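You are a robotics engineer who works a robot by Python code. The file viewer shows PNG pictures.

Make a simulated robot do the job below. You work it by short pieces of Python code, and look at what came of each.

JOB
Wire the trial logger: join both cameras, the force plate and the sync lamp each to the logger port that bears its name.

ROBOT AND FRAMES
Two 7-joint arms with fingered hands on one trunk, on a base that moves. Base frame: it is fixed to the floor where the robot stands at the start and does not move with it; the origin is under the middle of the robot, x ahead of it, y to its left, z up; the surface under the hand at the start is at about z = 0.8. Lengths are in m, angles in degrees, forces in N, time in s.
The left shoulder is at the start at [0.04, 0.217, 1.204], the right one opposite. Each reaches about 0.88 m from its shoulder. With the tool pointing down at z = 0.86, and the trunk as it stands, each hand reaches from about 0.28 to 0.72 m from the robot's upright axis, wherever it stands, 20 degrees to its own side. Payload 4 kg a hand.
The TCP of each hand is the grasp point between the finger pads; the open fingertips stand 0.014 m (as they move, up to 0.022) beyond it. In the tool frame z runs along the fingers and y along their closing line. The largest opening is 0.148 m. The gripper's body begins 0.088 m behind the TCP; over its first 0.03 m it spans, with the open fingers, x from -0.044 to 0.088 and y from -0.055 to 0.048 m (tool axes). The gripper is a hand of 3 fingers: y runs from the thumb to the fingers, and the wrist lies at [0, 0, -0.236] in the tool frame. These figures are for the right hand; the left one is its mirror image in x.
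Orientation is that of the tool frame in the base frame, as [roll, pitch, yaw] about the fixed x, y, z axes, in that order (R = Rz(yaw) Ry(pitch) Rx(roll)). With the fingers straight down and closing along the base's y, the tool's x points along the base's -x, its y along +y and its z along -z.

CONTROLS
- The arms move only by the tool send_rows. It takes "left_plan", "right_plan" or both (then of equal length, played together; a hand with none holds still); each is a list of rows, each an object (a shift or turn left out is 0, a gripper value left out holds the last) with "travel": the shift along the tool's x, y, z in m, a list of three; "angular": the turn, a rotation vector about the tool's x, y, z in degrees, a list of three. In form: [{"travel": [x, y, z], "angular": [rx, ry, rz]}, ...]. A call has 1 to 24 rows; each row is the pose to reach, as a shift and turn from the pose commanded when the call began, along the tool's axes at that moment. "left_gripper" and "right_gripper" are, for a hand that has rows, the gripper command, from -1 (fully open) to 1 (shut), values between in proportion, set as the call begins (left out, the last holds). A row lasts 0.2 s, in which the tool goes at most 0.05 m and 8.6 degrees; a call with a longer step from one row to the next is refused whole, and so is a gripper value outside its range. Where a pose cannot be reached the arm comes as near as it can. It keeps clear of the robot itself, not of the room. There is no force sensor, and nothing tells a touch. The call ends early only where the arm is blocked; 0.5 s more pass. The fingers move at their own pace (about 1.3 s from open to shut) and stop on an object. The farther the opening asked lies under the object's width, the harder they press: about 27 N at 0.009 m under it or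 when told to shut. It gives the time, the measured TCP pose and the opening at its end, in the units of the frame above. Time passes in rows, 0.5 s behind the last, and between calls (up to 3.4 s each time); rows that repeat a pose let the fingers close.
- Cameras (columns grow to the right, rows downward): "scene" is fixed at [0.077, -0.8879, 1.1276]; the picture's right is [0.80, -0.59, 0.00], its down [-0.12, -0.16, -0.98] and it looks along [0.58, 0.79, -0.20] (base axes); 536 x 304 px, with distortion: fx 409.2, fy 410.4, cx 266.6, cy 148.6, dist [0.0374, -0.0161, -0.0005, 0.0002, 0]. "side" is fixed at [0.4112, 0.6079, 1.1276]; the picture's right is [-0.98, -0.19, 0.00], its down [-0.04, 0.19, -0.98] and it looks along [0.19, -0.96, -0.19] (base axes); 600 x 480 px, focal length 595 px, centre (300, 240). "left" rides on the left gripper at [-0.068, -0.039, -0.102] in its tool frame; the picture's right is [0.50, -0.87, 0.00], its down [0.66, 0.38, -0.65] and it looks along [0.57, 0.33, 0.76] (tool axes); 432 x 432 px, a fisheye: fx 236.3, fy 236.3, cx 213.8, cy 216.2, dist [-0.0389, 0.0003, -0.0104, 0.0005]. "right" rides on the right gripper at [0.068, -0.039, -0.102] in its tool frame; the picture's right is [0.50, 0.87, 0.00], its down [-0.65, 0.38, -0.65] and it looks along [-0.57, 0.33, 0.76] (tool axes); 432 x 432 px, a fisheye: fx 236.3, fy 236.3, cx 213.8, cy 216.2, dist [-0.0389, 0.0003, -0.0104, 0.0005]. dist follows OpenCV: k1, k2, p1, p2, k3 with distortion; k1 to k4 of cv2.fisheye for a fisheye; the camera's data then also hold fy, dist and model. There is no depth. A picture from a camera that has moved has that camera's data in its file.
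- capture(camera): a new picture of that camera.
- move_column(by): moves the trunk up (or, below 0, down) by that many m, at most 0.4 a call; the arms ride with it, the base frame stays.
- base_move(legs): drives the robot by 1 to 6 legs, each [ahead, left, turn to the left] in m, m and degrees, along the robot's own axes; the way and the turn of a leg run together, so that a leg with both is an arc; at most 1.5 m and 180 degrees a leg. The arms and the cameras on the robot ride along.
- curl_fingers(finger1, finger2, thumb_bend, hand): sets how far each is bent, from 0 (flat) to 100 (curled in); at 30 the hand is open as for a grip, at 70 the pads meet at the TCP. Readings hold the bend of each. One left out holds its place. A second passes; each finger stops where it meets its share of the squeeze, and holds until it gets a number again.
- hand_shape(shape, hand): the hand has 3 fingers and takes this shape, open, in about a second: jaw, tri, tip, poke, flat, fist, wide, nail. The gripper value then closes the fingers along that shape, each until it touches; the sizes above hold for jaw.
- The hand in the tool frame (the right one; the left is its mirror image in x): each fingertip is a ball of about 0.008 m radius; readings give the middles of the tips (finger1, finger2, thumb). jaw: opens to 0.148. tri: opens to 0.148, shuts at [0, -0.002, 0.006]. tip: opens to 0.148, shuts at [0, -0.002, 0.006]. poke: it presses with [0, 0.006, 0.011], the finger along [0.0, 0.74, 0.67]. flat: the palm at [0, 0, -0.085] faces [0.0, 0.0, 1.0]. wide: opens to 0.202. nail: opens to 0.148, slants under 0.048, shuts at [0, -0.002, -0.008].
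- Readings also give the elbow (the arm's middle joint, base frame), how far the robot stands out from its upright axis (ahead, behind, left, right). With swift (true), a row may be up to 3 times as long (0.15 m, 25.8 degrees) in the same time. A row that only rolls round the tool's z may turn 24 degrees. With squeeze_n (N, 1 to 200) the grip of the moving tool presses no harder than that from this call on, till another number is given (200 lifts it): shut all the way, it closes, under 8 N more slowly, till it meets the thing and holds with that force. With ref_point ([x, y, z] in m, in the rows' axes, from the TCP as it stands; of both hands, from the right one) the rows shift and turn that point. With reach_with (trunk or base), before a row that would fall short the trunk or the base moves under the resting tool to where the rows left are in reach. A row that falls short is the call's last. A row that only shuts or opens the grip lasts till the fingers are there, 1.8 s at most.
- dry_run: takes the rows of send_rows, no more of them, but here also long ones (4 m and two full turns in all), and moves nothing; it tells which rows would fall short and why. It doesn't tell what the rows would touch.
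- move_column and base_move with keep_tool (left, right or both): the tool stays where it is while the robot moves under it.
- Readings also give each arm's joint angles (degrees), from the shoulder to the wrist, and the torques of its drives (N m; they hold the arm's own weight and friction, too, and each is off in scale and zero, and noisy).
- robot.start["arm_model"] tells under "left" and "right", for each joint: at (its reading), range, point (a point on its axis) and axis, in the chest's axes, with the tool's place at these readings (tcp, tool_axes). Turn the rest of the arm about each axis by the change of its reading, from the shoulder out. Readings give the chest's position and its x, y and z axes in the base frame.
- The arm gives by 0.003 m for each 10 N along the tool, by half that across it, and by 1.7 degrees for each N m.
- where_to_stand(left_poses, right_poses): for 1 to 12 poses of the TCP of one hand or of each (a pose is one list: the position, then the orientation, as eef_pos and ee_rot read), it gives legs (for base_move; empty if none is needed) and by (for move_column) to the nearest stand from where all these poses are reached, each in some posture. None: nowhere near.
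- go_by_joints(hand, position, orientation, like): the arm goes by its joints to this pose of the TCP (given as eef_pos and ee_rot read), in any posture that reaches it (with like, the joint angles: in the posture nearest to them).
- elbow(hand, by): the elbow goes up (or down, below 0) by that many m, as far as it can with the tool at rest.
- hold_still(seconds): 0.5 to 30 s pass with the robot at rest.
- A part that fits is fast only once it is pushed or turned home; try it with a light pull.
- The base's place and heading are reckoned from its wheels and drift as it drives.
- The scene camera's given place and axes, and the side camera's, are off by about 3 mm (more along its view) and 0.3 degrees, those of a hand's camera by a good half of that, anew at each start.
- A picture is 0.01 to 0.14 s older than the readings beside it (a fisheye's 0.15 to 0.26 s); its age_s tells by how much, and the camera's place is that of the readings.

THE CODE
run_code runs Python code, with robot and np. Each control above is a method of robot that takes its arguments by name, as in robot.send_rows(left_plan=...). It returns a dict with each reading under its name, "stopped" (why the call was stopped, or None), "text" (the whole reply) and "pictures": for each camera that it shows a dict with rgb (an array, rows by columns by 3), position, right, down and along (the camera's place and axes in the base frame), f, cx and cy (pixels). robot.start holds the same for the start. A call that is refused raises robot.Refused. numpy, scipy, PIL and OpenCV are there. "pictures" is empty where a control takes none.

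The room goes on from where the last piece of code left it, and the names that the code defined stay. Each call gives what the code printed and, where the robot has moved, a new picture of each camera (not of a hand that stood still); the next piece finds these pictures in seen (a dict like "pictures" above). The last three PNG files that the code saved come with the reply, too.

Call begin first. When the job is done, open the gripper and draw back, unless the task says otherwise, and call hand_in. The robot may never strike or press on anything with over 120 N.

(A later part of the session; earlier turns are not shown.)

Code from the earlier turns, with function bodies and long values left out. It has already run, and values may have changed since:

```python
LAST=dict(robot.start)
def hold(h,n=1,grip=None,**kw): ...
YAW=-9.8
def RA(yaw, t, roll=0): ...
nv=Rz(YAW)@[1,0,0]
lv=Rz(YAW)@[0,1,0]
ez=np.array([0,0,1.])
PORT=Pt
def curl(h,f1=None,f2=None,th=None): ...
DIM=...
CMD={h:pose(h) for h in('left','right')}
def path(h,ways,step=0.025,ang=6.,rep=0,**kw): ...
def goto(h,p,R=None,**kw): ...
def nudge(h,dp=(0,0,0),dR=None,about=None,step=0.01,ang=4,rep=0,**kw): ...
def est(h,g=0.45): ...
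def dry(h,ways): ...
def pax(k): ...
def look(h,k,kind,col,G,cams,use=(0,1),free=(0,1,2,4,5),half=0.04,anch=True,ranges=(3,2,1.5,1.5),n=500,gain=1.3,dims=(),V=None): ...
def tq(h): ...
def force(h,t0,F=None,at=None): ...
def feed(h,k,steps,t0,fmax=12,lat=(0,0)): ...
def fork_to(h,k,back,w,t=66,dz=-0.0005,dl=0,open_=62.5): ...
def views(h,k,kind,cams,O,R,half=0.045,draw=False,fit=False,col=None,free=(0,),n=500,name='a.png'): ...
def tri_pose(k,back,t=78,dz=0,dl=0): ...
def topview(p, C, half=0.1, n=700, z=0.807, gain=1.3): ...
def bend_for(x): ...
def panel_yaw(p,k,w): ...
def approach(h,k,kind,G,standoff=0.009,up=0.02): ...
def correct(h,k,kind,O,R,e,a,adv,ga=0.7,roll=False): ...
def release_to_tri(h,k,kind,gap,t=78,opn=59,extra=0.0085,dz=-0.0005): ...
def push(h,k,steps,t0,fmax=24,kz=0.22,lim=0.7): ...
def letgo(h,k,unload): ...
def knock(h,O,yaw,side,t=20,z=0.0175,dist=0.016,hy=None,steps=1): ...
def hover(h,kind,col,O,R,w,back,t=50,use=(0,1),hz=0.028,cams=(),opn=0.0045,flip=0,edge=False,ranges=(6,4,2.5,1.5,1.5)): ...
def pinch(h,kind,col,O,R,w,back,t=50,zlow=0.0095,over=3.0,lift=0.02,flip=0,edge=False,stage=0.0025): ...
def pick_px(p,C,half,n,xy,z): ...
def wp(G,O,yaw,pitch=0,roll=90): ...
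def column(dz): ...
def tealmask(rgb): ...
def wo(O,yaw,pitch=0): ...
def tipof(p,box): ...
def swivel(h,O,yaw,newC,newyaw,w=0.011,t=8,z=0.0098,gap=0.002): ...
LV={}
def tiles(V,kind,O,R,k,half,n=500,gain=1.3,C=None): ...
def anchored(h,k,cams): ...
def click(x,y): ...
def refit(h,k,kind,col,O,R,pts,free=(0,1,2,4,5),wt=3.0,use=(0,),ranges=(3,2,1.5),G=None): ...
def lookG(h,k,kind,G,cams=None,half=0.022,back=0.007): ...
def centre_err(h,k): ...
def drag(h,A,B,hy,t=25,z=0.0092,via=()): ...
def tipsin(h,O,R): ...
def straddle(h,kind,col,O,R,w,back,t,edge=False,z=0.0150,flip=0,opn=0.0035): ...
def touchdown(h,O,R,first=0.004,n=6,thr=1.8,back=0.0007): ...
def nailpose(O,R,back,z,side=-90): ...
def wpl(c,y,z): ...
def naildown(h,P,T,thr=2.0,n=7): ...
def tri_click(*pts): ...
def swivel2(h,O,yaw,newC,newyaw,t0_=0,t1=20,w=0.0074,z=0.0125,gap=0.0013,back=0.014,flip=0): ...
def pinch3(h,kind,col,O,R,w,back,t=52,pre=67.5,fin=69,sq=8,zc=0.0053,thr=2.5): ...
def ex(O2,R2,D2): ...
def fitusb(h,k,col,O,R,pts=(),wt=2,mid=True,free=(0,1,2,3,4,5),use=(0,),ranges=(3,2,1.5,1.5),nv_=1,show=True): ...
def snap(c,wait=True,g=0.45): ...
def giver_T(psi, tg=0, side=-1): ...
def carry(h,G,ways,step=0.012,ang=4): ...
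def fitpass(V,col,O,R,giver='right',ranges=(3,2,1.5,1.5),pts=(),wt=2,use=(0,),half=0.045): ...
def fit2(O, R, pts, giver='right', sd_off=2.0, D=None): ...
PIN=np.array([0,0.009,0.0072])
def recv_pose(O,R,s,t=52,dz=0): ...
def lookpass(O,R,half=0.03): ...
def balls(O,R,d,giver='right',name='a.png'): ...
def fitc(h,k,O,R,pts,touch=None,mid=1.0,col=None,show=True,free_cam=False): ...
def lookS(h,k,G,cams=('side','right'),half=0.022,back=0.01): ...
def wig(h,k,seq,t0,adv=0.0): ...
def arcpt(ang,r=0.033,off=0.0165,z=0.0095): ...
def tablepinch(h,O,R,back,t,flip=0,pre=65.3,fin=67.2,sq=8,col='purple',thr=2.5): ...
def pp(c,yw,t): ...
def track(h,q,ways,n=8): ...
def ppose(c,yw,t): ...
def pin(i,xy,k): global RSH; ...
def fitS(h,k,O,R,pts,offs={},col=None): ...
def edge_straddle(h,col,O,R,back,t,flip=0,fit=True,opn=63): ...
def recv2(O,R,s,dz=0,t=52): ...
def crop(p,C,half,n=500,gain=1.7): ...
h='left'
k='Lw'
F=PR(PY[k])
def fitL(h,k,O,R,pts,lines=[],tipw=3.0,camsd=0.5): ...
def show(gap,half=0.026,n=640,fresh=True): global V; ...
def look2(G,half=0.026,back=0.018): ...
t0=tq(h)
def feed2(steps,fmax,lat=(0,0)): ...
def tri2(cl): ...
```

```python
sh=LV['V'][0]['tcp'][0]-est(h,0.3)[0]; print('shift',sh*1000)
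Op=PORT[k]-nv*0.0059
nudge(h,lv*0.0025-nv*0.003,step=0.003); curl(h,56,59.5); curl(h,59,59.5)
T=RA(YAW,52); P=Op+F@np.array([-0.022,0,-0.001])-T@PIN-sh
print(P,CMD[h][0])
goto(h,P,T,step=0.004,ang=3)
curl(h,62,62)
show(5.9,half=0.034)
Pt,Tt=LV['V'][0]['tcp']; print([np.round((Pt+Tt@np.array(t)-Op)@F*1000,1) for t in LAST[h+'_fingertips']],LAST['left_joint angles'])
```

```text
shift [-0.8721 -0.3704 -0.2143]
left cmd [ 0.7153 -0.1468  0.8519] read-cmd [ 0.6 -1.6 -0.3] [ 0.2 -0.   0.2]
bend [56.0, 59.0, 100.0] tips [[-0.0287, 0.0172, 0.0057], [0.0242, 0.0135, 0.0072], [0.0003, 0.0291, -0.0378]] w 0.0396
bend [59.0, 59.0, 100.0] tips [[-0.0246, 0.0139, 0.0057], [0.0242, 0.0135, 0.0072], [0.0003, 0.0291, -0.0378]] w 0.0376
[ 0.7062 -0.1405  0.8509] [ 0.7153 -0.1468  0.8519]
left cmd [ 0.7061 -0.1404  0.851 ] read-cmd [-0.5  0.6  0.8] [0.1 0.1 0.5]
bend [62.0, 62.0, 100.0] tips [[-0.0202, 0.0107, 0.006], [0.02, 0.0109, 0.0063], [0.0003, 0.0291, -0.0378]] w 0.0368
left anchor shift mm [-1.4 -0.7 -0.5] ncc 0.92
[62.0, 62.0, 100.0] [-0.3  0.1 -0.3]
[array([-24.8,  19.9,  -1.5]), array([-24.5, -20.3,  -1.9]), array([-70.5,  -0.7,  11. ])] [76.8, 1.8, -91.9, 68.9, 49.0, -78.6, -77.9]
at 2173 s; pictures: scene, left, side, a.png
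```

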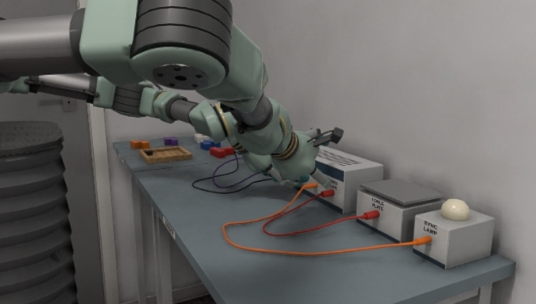

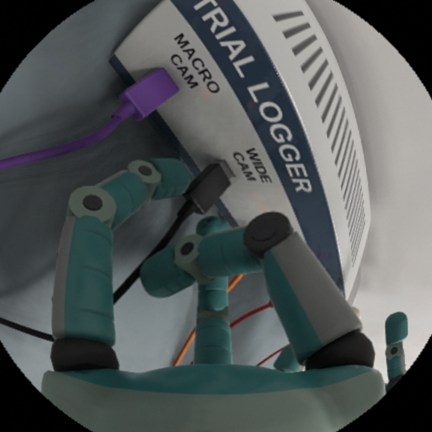

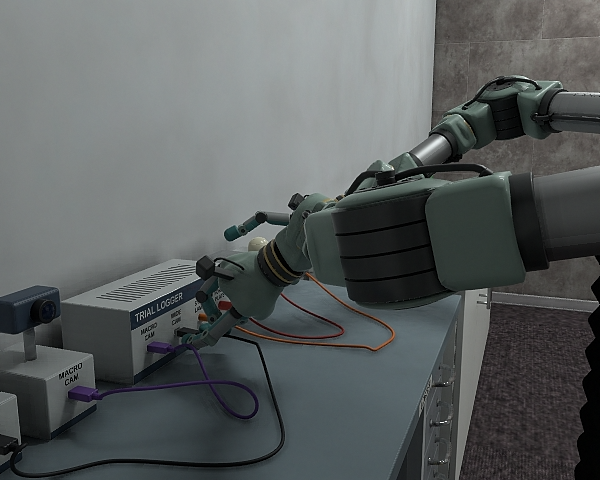

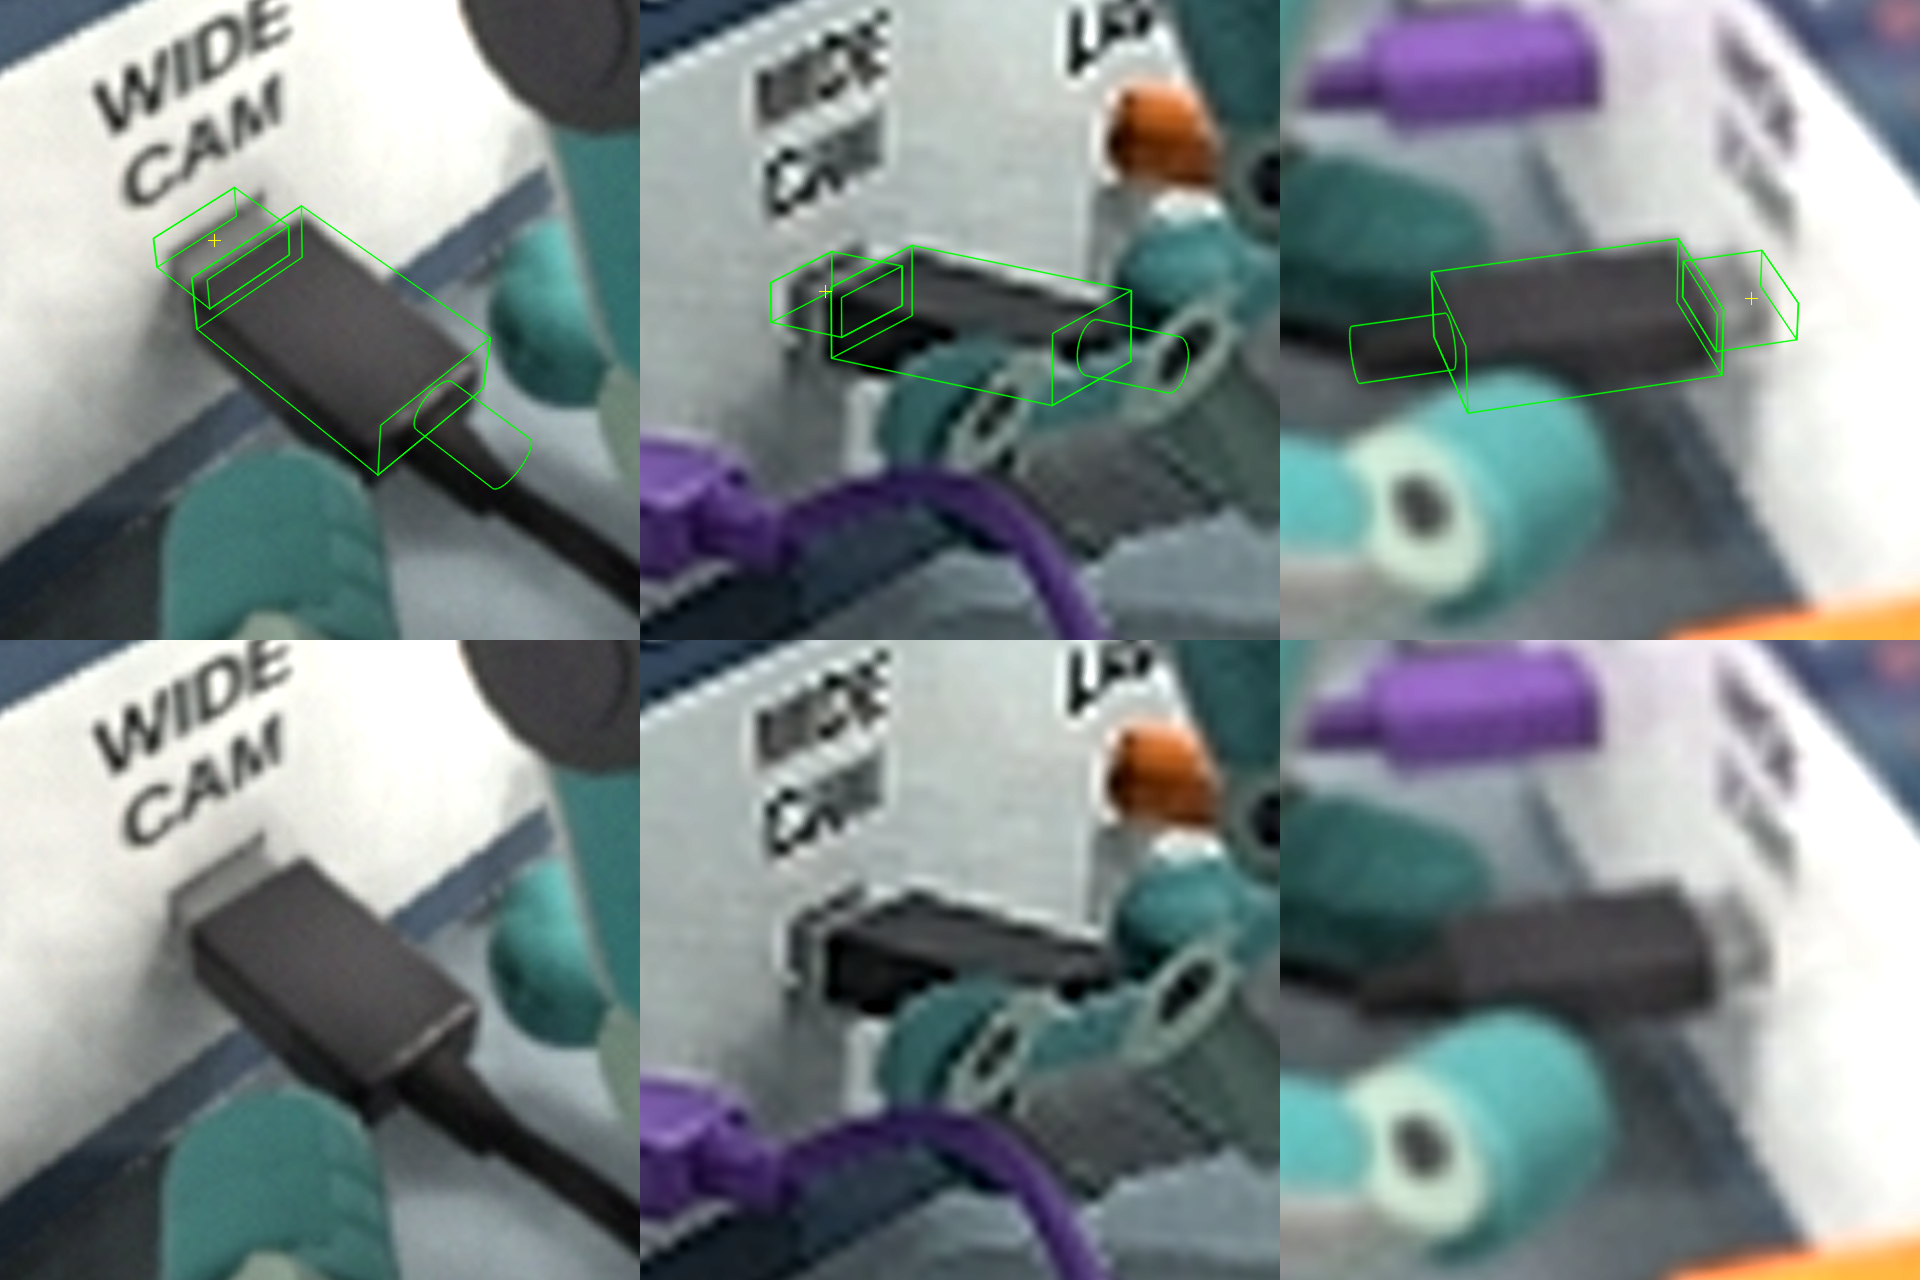

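```python
nudge(h,F@np.array([0.0,0.0007,-0.002]),step=0.002)
hold(h,1,squeeze_n=20); t0=tq(h)
curl(h,64,64); curl(h,67.5,67.5)
show(5.9,half=0.028)
Pt,Tt=LV['V'][0]['tcp']; print([np.round((Pt+Tt@np.array(t)-Op)@F*1000,1) for t in LAST[h+'_fingertips']])
```

```text
left cmd [ 0.706  -0.1397  0.8491] read-cmd [-1.6 -0.3  0.3] [0.1 0.1 0.3]
bend [64.0, 64.0, 100.0] tips [[-0.0174, 0.0094, 0.0062], [0.017, 0.0108, 0.0057], [-0.0001, 0.0291, -0.0382]] w 0.0363
bend [66.0, 65.0, 100.0] tips [[-0.014, 0.0067, 0.0074], [0.0135, 0.0065, 0.0065], [0.0001, 0.0283, -0.0381]] w 0.0369
left anchor shift mm [-1.8 -1.2 -0.4] ncc 0.93
[66.0, 65.0, 100.0] [-2.8  0.4 -0.6]
[array([-22. ,  13.8,  -1.5]), array([-23.1, -14. ,  -1.6]), array([-71.6,  -0. ,   8.5])]
at 2181 s; pictures: scene, side, a.png
```

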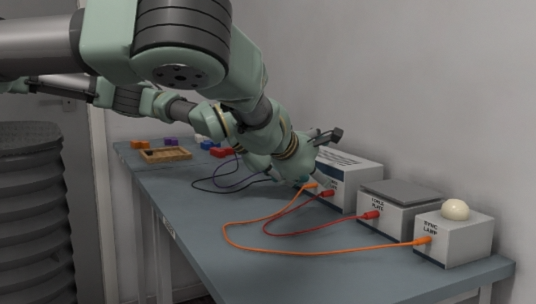

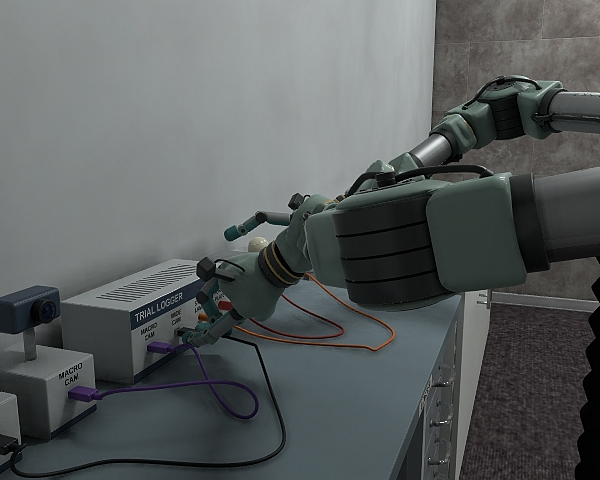

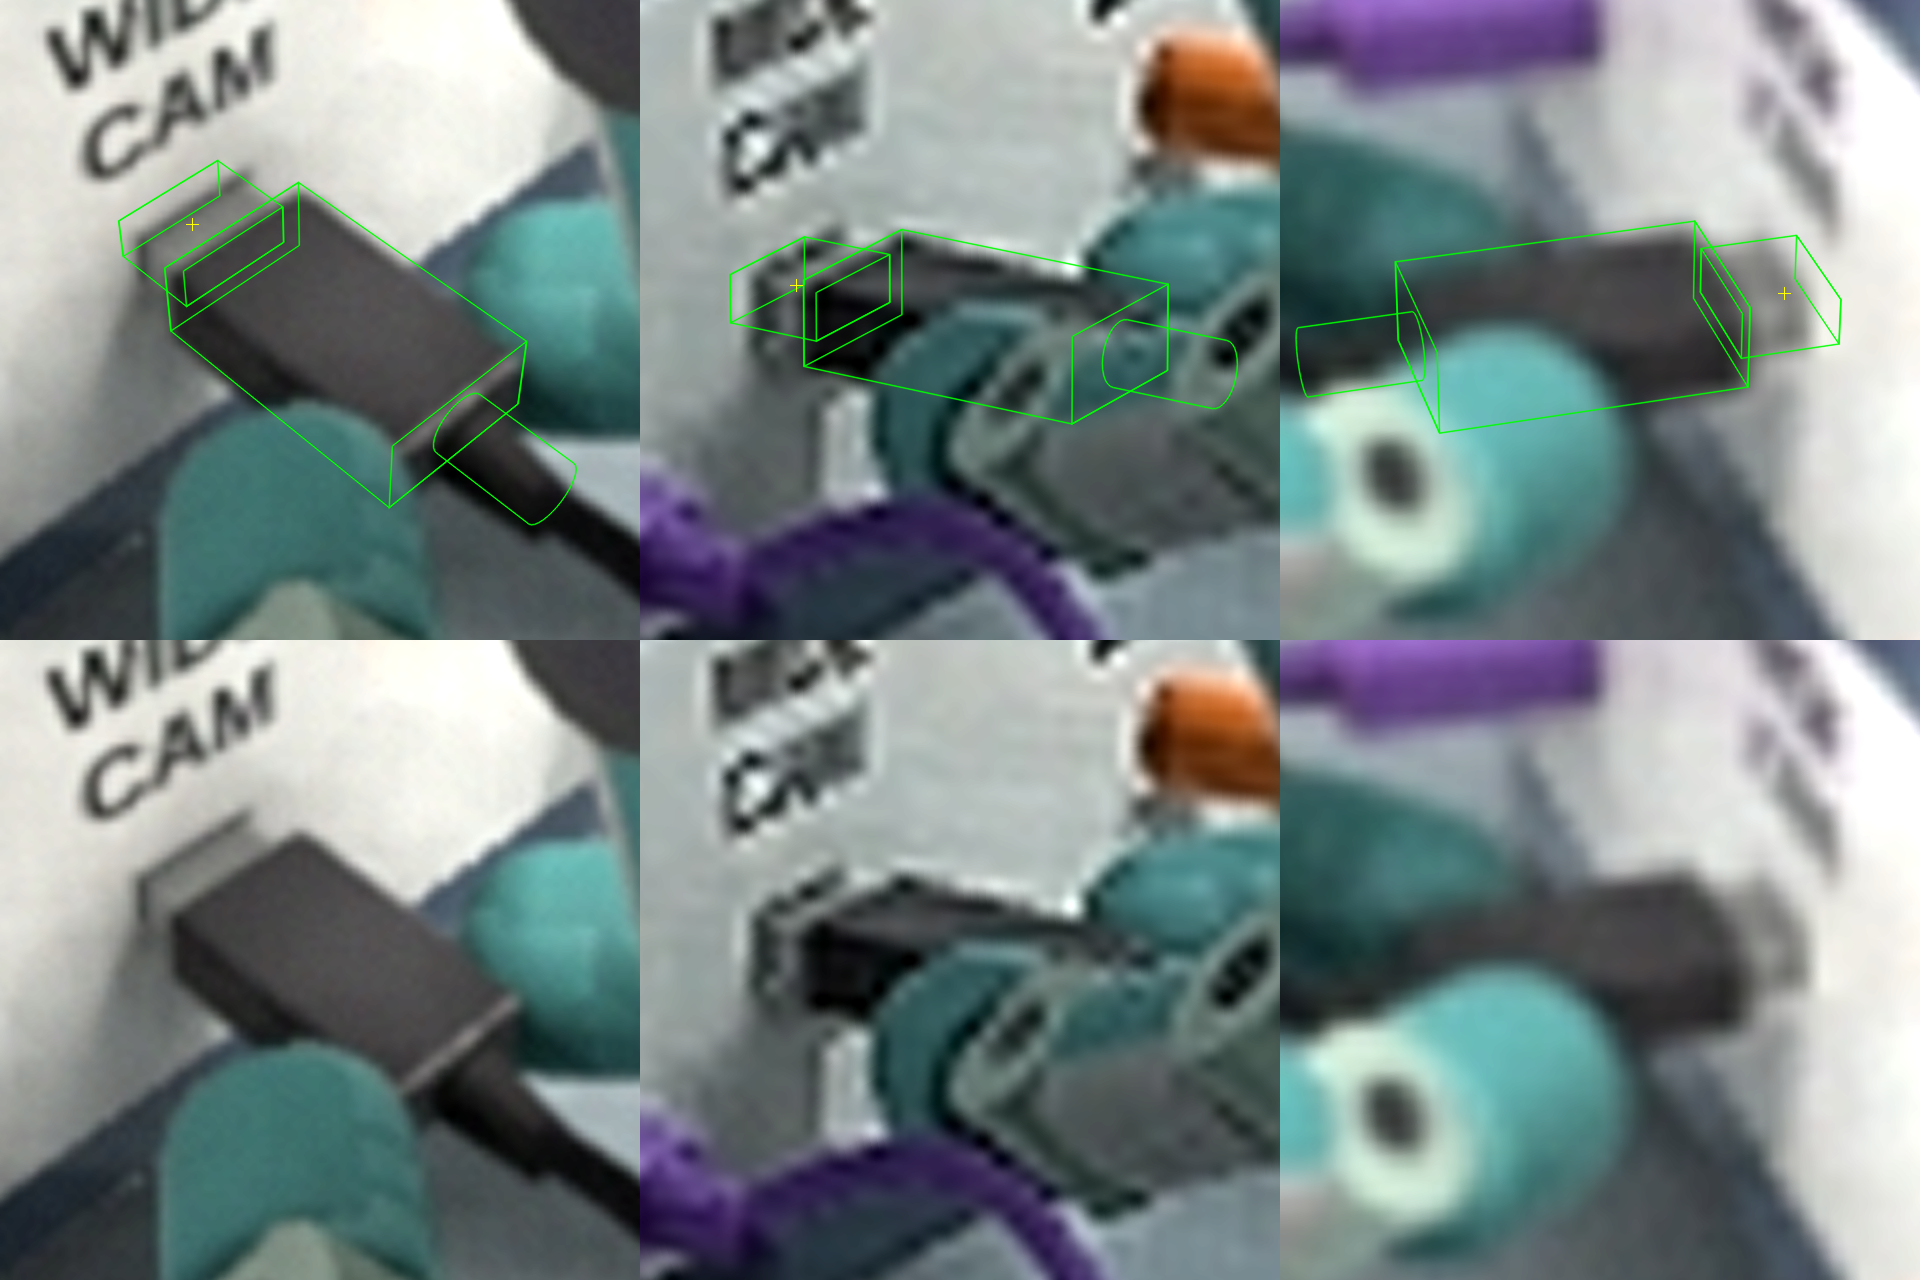

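```python
feed(h,k,[0.5,0.7],t0,9,lat=(0,0.7))
feed(h,k,[1.0,1.0,1.0],t0,9,lat=(0,0.0))
show(5.5,half=0.028)
```

```text
fed 0.5 F [-3.7  0.3  0.1] read-cmd [-1.9  0.3 -1.5] [66.0, 65.0, 100.0]
fed 1.2 F [-4.6  0.4 -0.6] read-cmd [-1.8  1.1 -0.8] [65.0, 65.0, 100.0]
fed 1.0 F [-6.6  1.3  0.1] read-cmd [-3.3 -0.5 -1.6] [65.0, 65.0, 100.0]
fed 2.0 F [-7.7  1.6  0.1] read-cmd [-3.8 -0.9 -1.8] [65.0, 65.0, 100.0]
fed 3.0 F [-10.3   1.6   0.3] read-cmd [-4.  -1.8 -0.6] [65.0, 65.0, 100.0]
left anchor shift mm [-1.2 -0.1 -0.9] ncc 0.93
[66.0, 68.0, 100.0] [-2.1  0.1 -1.2]
at 2184 s; pictures: scene, left, side, a.png
```

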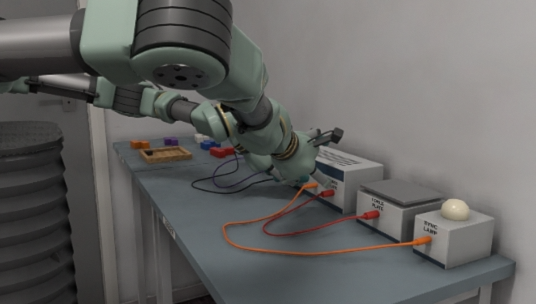

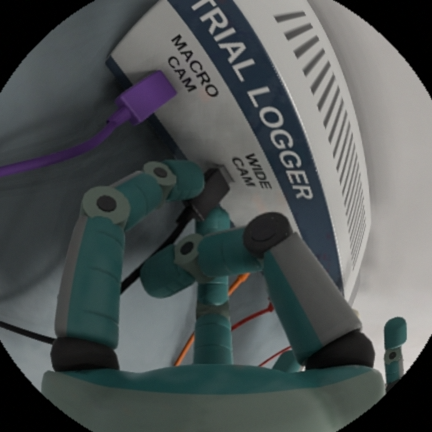

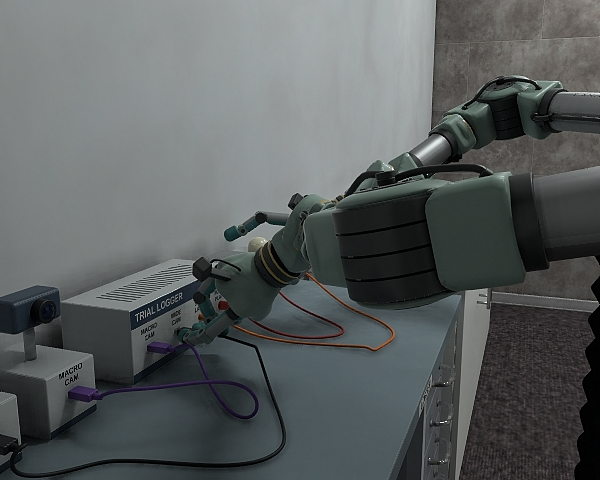

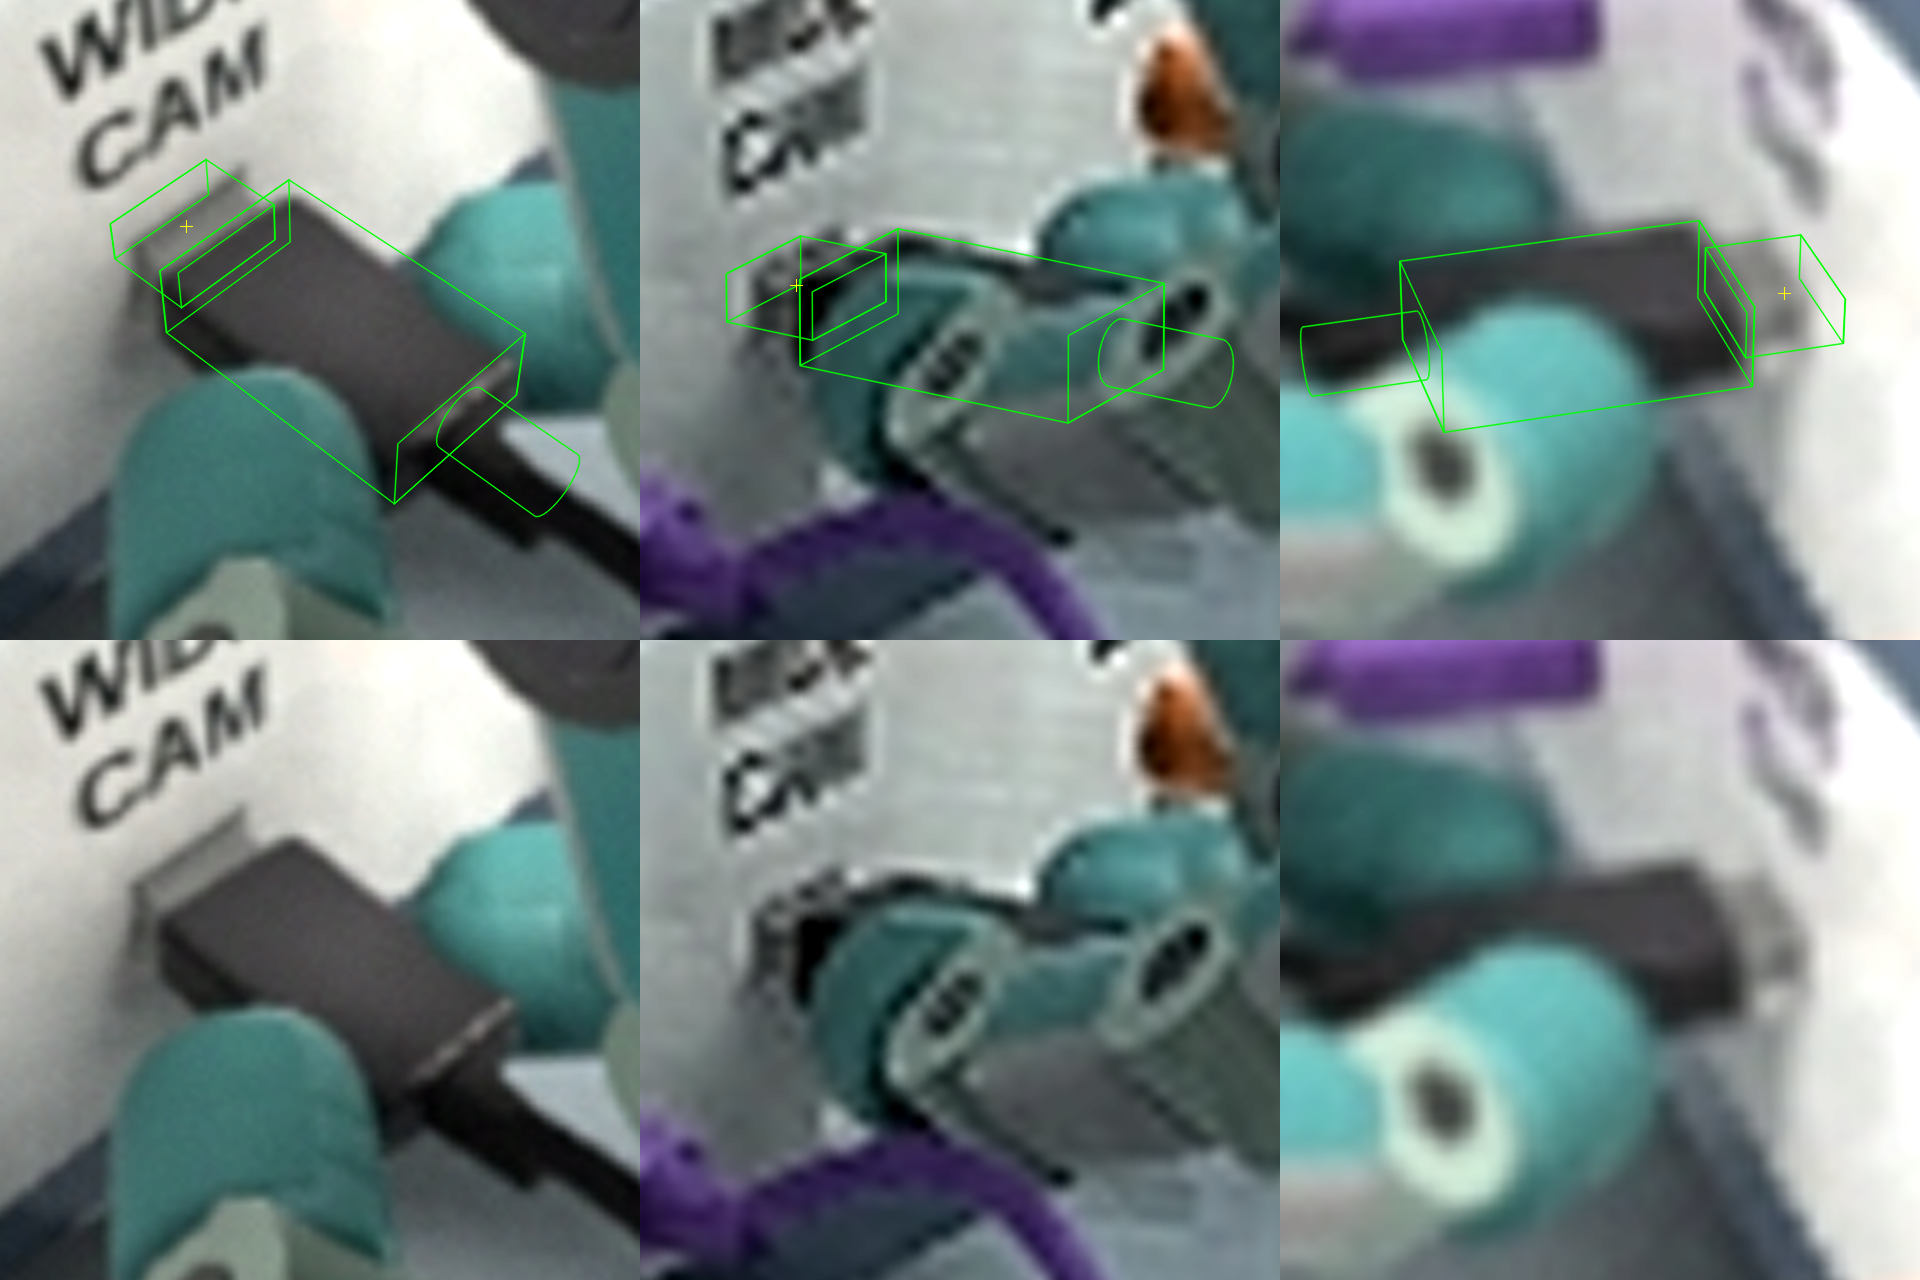

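```python
print(DIM['usb'])
for t in (70,76):
    P,T=tri_pose(k,0.0059+DIM['usb']['L']+0.0078,t,dz=0); print(P,'wrist',P-0.236*T[:,2]); dry(h,[(P+ez*0.03,T),(P,T),(P+nv*0.016,T)])
```

```text
{'w': 0.016, 'h': 0.008, 'L': 0.0275, 'pw': 0.012, 'ph': 0.0045, 'pl': 0.009, 'br': 0.003, 'bl': 0.01}
[ 0.6868 -0.1376  0.8422] wrist [ 0.4683 -0.0999  0.9229]
every row is in reach
[ 0.6866 -0.1376  0.8416] wrist [ 0.461  -0.0986  0.8987]
every row is in reach
at 2184 s; pictures: scene, side
```

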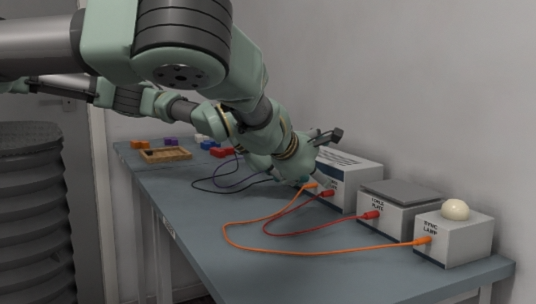

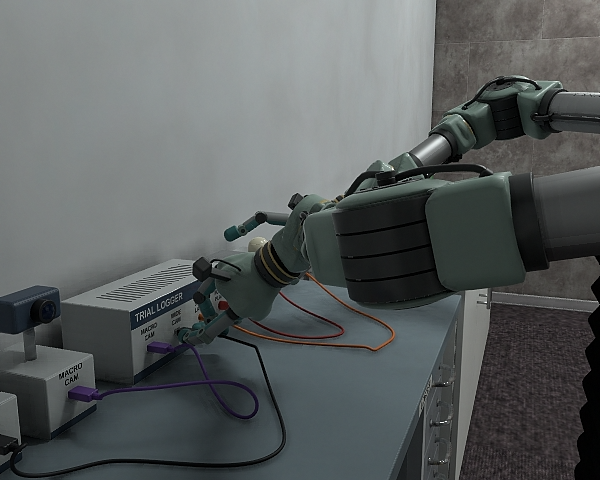

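```python
feed(h,k,[0.0,0.0],t0,9,lat=(-0.7,0.0))
curl(h,63.5,64.5); curl(h,60,60)
show(5.9,half=0.03)
```

```text
fed 0.0 F [-3.6  0.7 -0.2] read-cmd [-0.9 -0.1 -0.8] [67.0, 67.0, 100.0]
fed 0.0 F [-2.   1.1 -1. ] read-cmd [-1.8  0.6 -1.8] [67.0, 67.0, 100.0]
bend [63.0, 64.0, 100.0] tips [[-0.0189, 0.01, 0.0063], [0.0168, 0.0104, 0.0063], [-0.0002, 0.0288, -0.039]] w 0.037
bend [60.0, 60.0, 100.0] tips [[-0.0229, 0.0129, 0.0065], [0.0235, 0.0127, 0.0054], [0.0002, 0.0293, -0.0383]] w 0.037
left anchor shift mm [-0.7 -0.6 -0. ] ncc 0.93
[60.0, 60.0, 100.0] [0.1 0.1 0.1]
at 2189 s; pictures: scene, side, a.png
```

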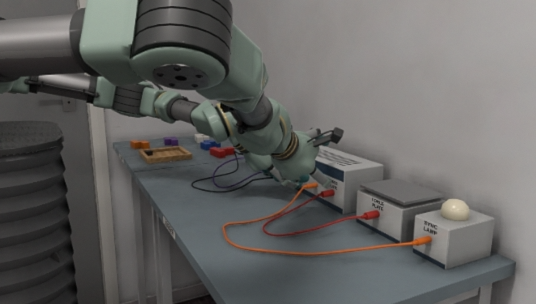

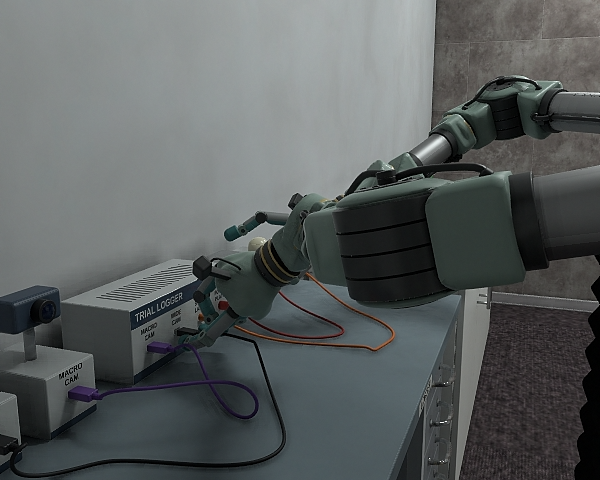

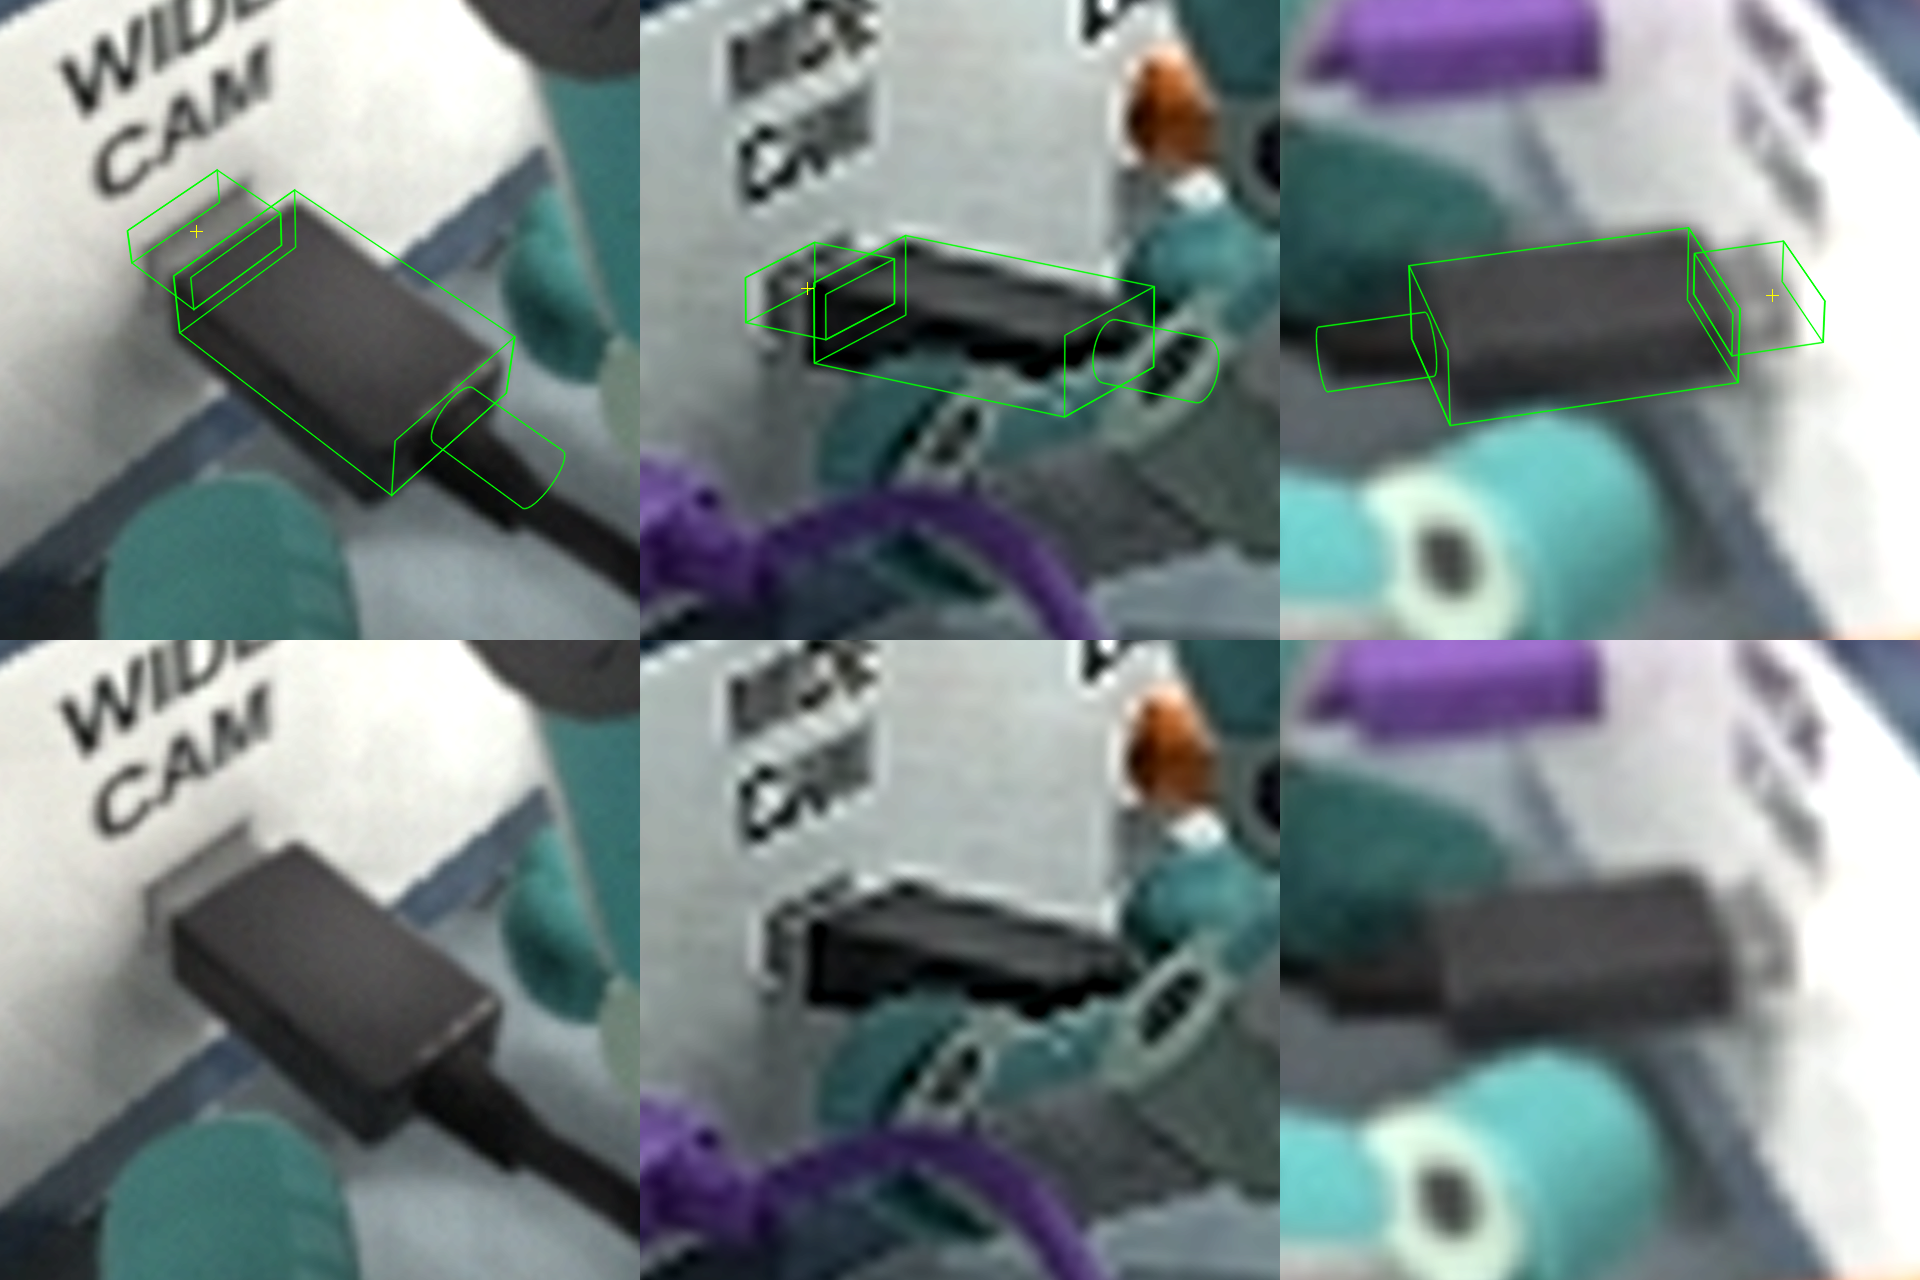

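```python
nudge(h,-nv*0.004+ez*0.012,step=0.006); nudge(h,-nv*0.022+ez*0.02,step=0.01)
curl(h,60,60,58)
sh=np.array([-0.0012,-0.0006,-0.0004])
P,T=tri_pose(k,0.0059+DIM['usb']['L']+0.0078,74,dz=0,dl=0.0015); P=P-sh
path(h,[(P+ez*0.03-nv*0.004,T),(P,T)],step=0.007,ang=4); print(LAST[h+'_joint angles'],LAST['left_elbow'])
show(5.9,half=0.04)
Pt,Tt=LV['V'][0]['tcp']; print('centre',np.round(F.T@(Pt+Tt@np.array([0,0,0.006])-PORT[k])*1000,1),[np.round((Pt+Tt@np.array(t)-Op)@F*1000,1) for t in LAST[h+'_fingertips']])
```

```text
left cmd [ 0.7058 -0.1413  0.8626] read-cmd [-0.8 -1.2  0.7] [-0.1 -0.1  0.1]
left cmd [ 0.6842 -0.1375  0.8827] read-cmd [0.4 0.7 0.5] [-0.1 -0.1  0.1]
bend [60.0, 60.0, 67.0] tips [[-0.0229, 0.0129, 0.0065], [0.0235, 0.0127, 0.0054], [0.0002, -0.0065, -0.0044]] w 0.0166
left cmd [ 0.6884 -0.1354  0.842 ] read-cmd [ 1.5  0.6 -1.2] [-0.2 -0.2  0. ]
[68.5, 4.4, -98.2, 77.1, 17.0, -84.2, -55.9] [0.4024, 0.1687, 0.9845]
left anchor shift mm [-0.7 -0.8 -0.3] ncc 0.81
[60.0, 60.0, 58.0] [ 5.4 -1.1 -1.8]
centre [-40.2   1.7  -0.4] [array([-37.3,  24.6, -13. ]), array([-38.3, -21.8, -12.4]), array([-26. ,   1.8,  30. ])]
at 2199 s; pictures: scene, left, side, a.png
```

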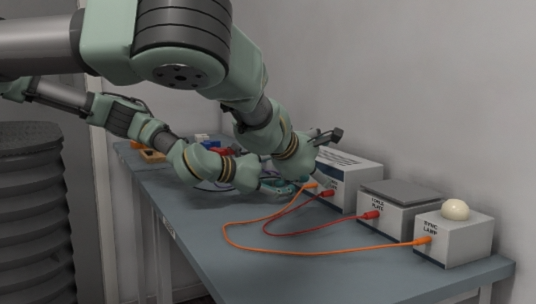

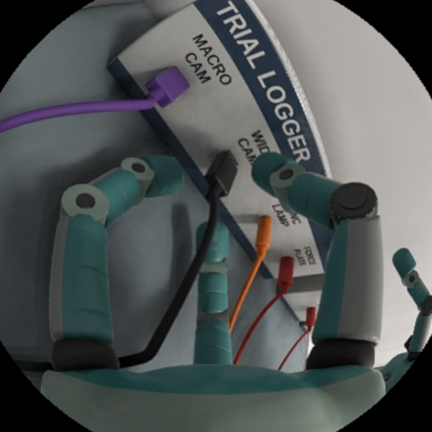

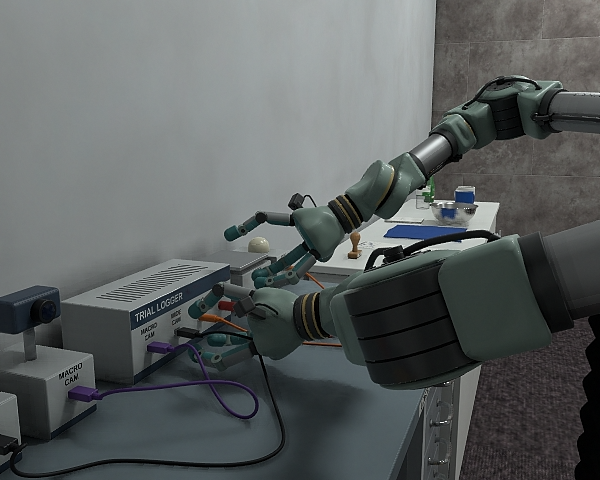

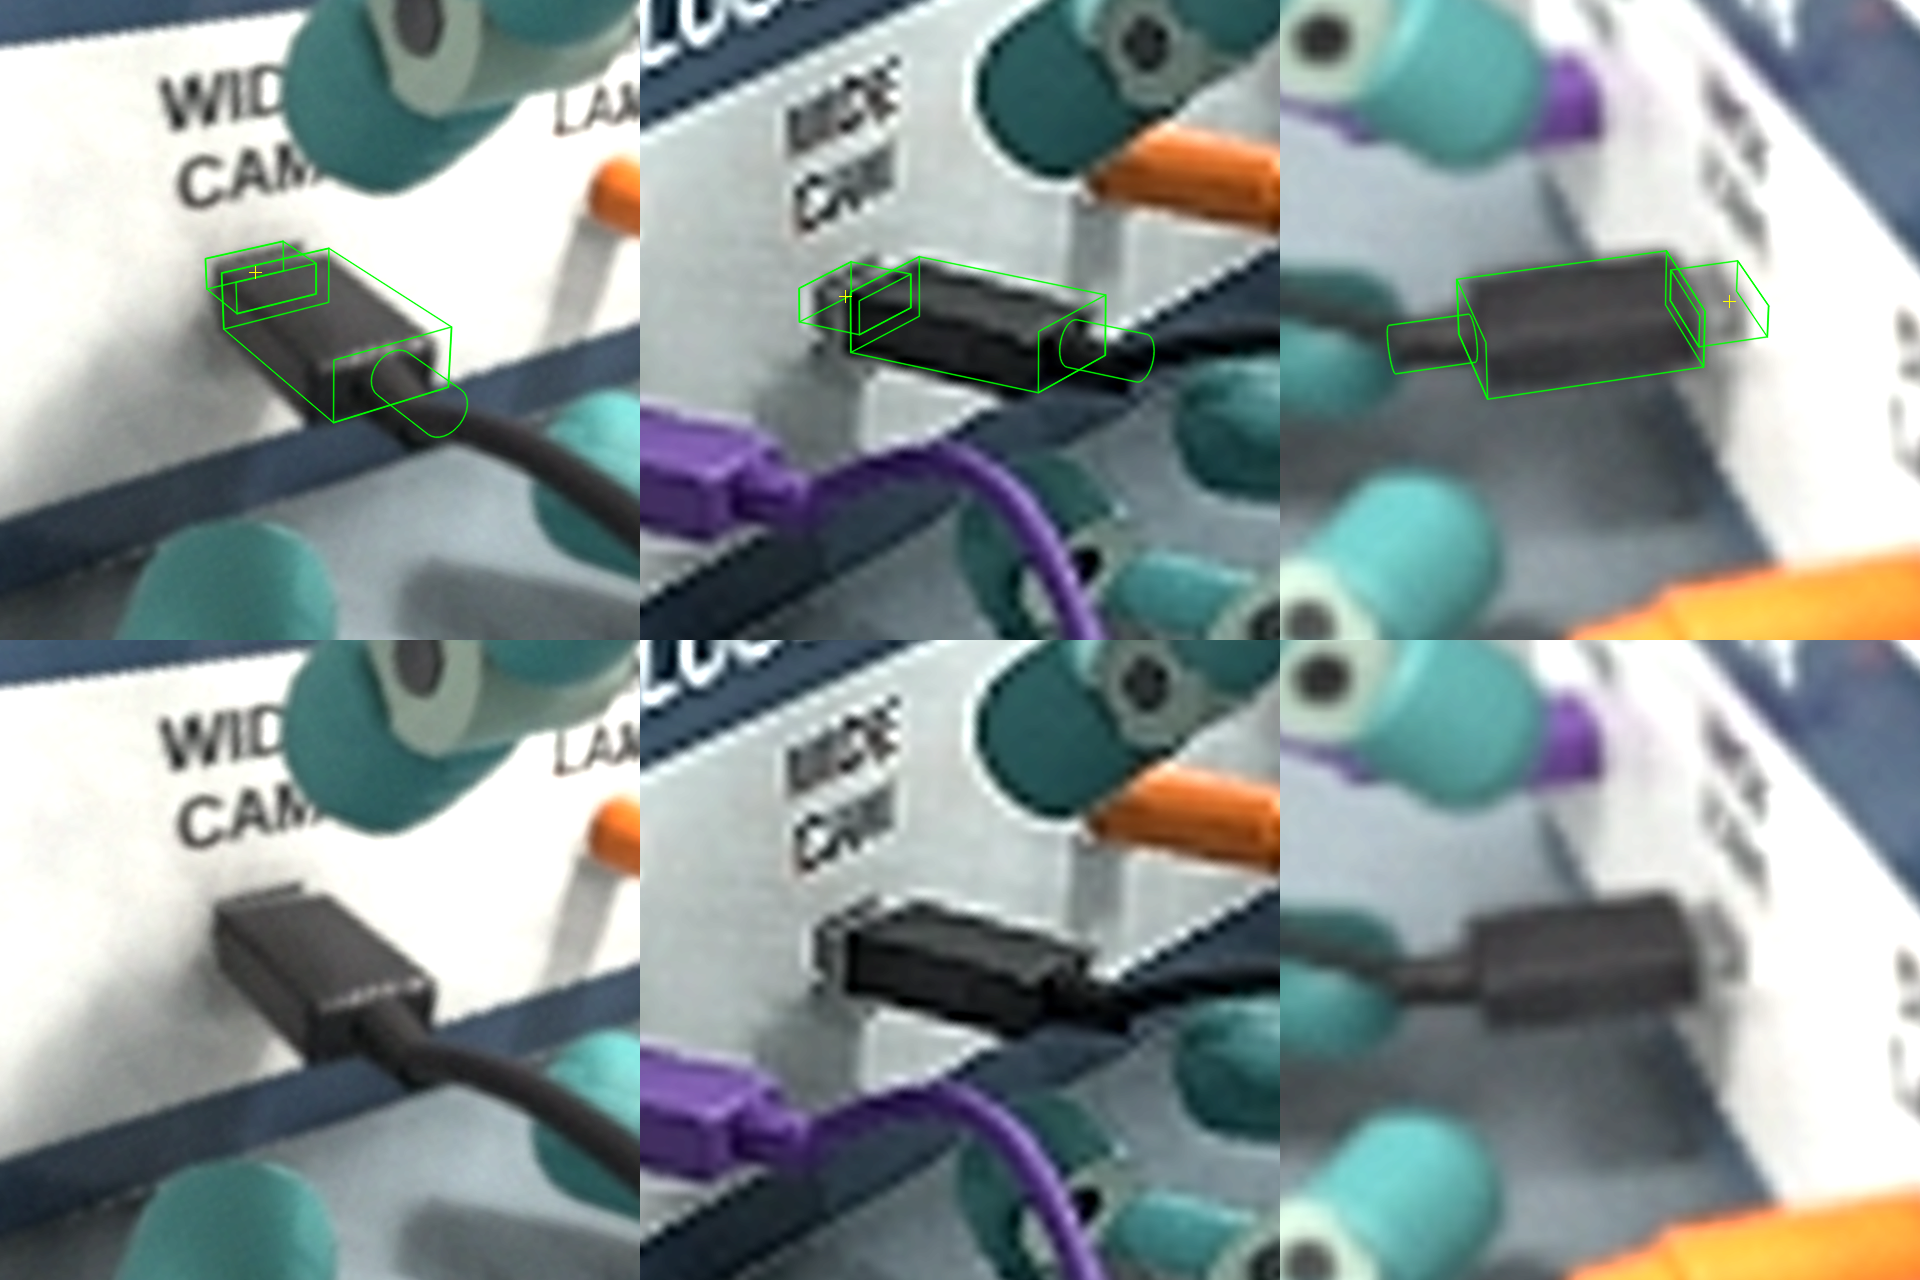

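```python
nudge(h,F@np.array([-0.0006,0.0007,0.0]),step=0.002); t0=tq(h)
curl(h,66,66,63); curl(h,68.3,68.3,66.5)
show(5.9,half=0.032)
Pt,Tt=LV['V'][0]['tcp']; print('centre',np.round(F.T@(Pt+Tt@np.array([0,0,0.006])-PORT[k])*1000,1),[np.round((Pt+Tt@np.array(t)-Op)@F*1000,1) for t in LAST[h+'_fingertips']])
```

```text
left cmd [ 0.688  -0.1346  0.8418] read-cmd [ 0.6  0.3 -1.2] [-0.3 -0.   0.1]
bend [66.0, 66.0, 63.0] tips [[-0.0142, 0.0083, 0.0064], [0.0147, 0.0076, 0.0053], [0.0, -0.0214, 0.0062]] w 0.0168
bend [68.0, 68.0, 67.0] tips [[-0.0106, 0.0065, 0.0056], [0.0095, 0.0056, 0.0062], [-0.0006, -0.0151, 0.0066]] w 0.0082
left anchor shift mm [-0.2 -0.5  0.3] ncc 0.93
[68.0, 68.0, 67.0] [-0.2  0.2  0.4]
centre [-40.4   2.8   0.1] [array([-36.7,  13.4,  -6.1]), array([-35.9,  -6.7,  -5.4]), array([-29.8,   3.4,  14.4])]
at 2202 s; pictures: scene, left, side, a.png
```

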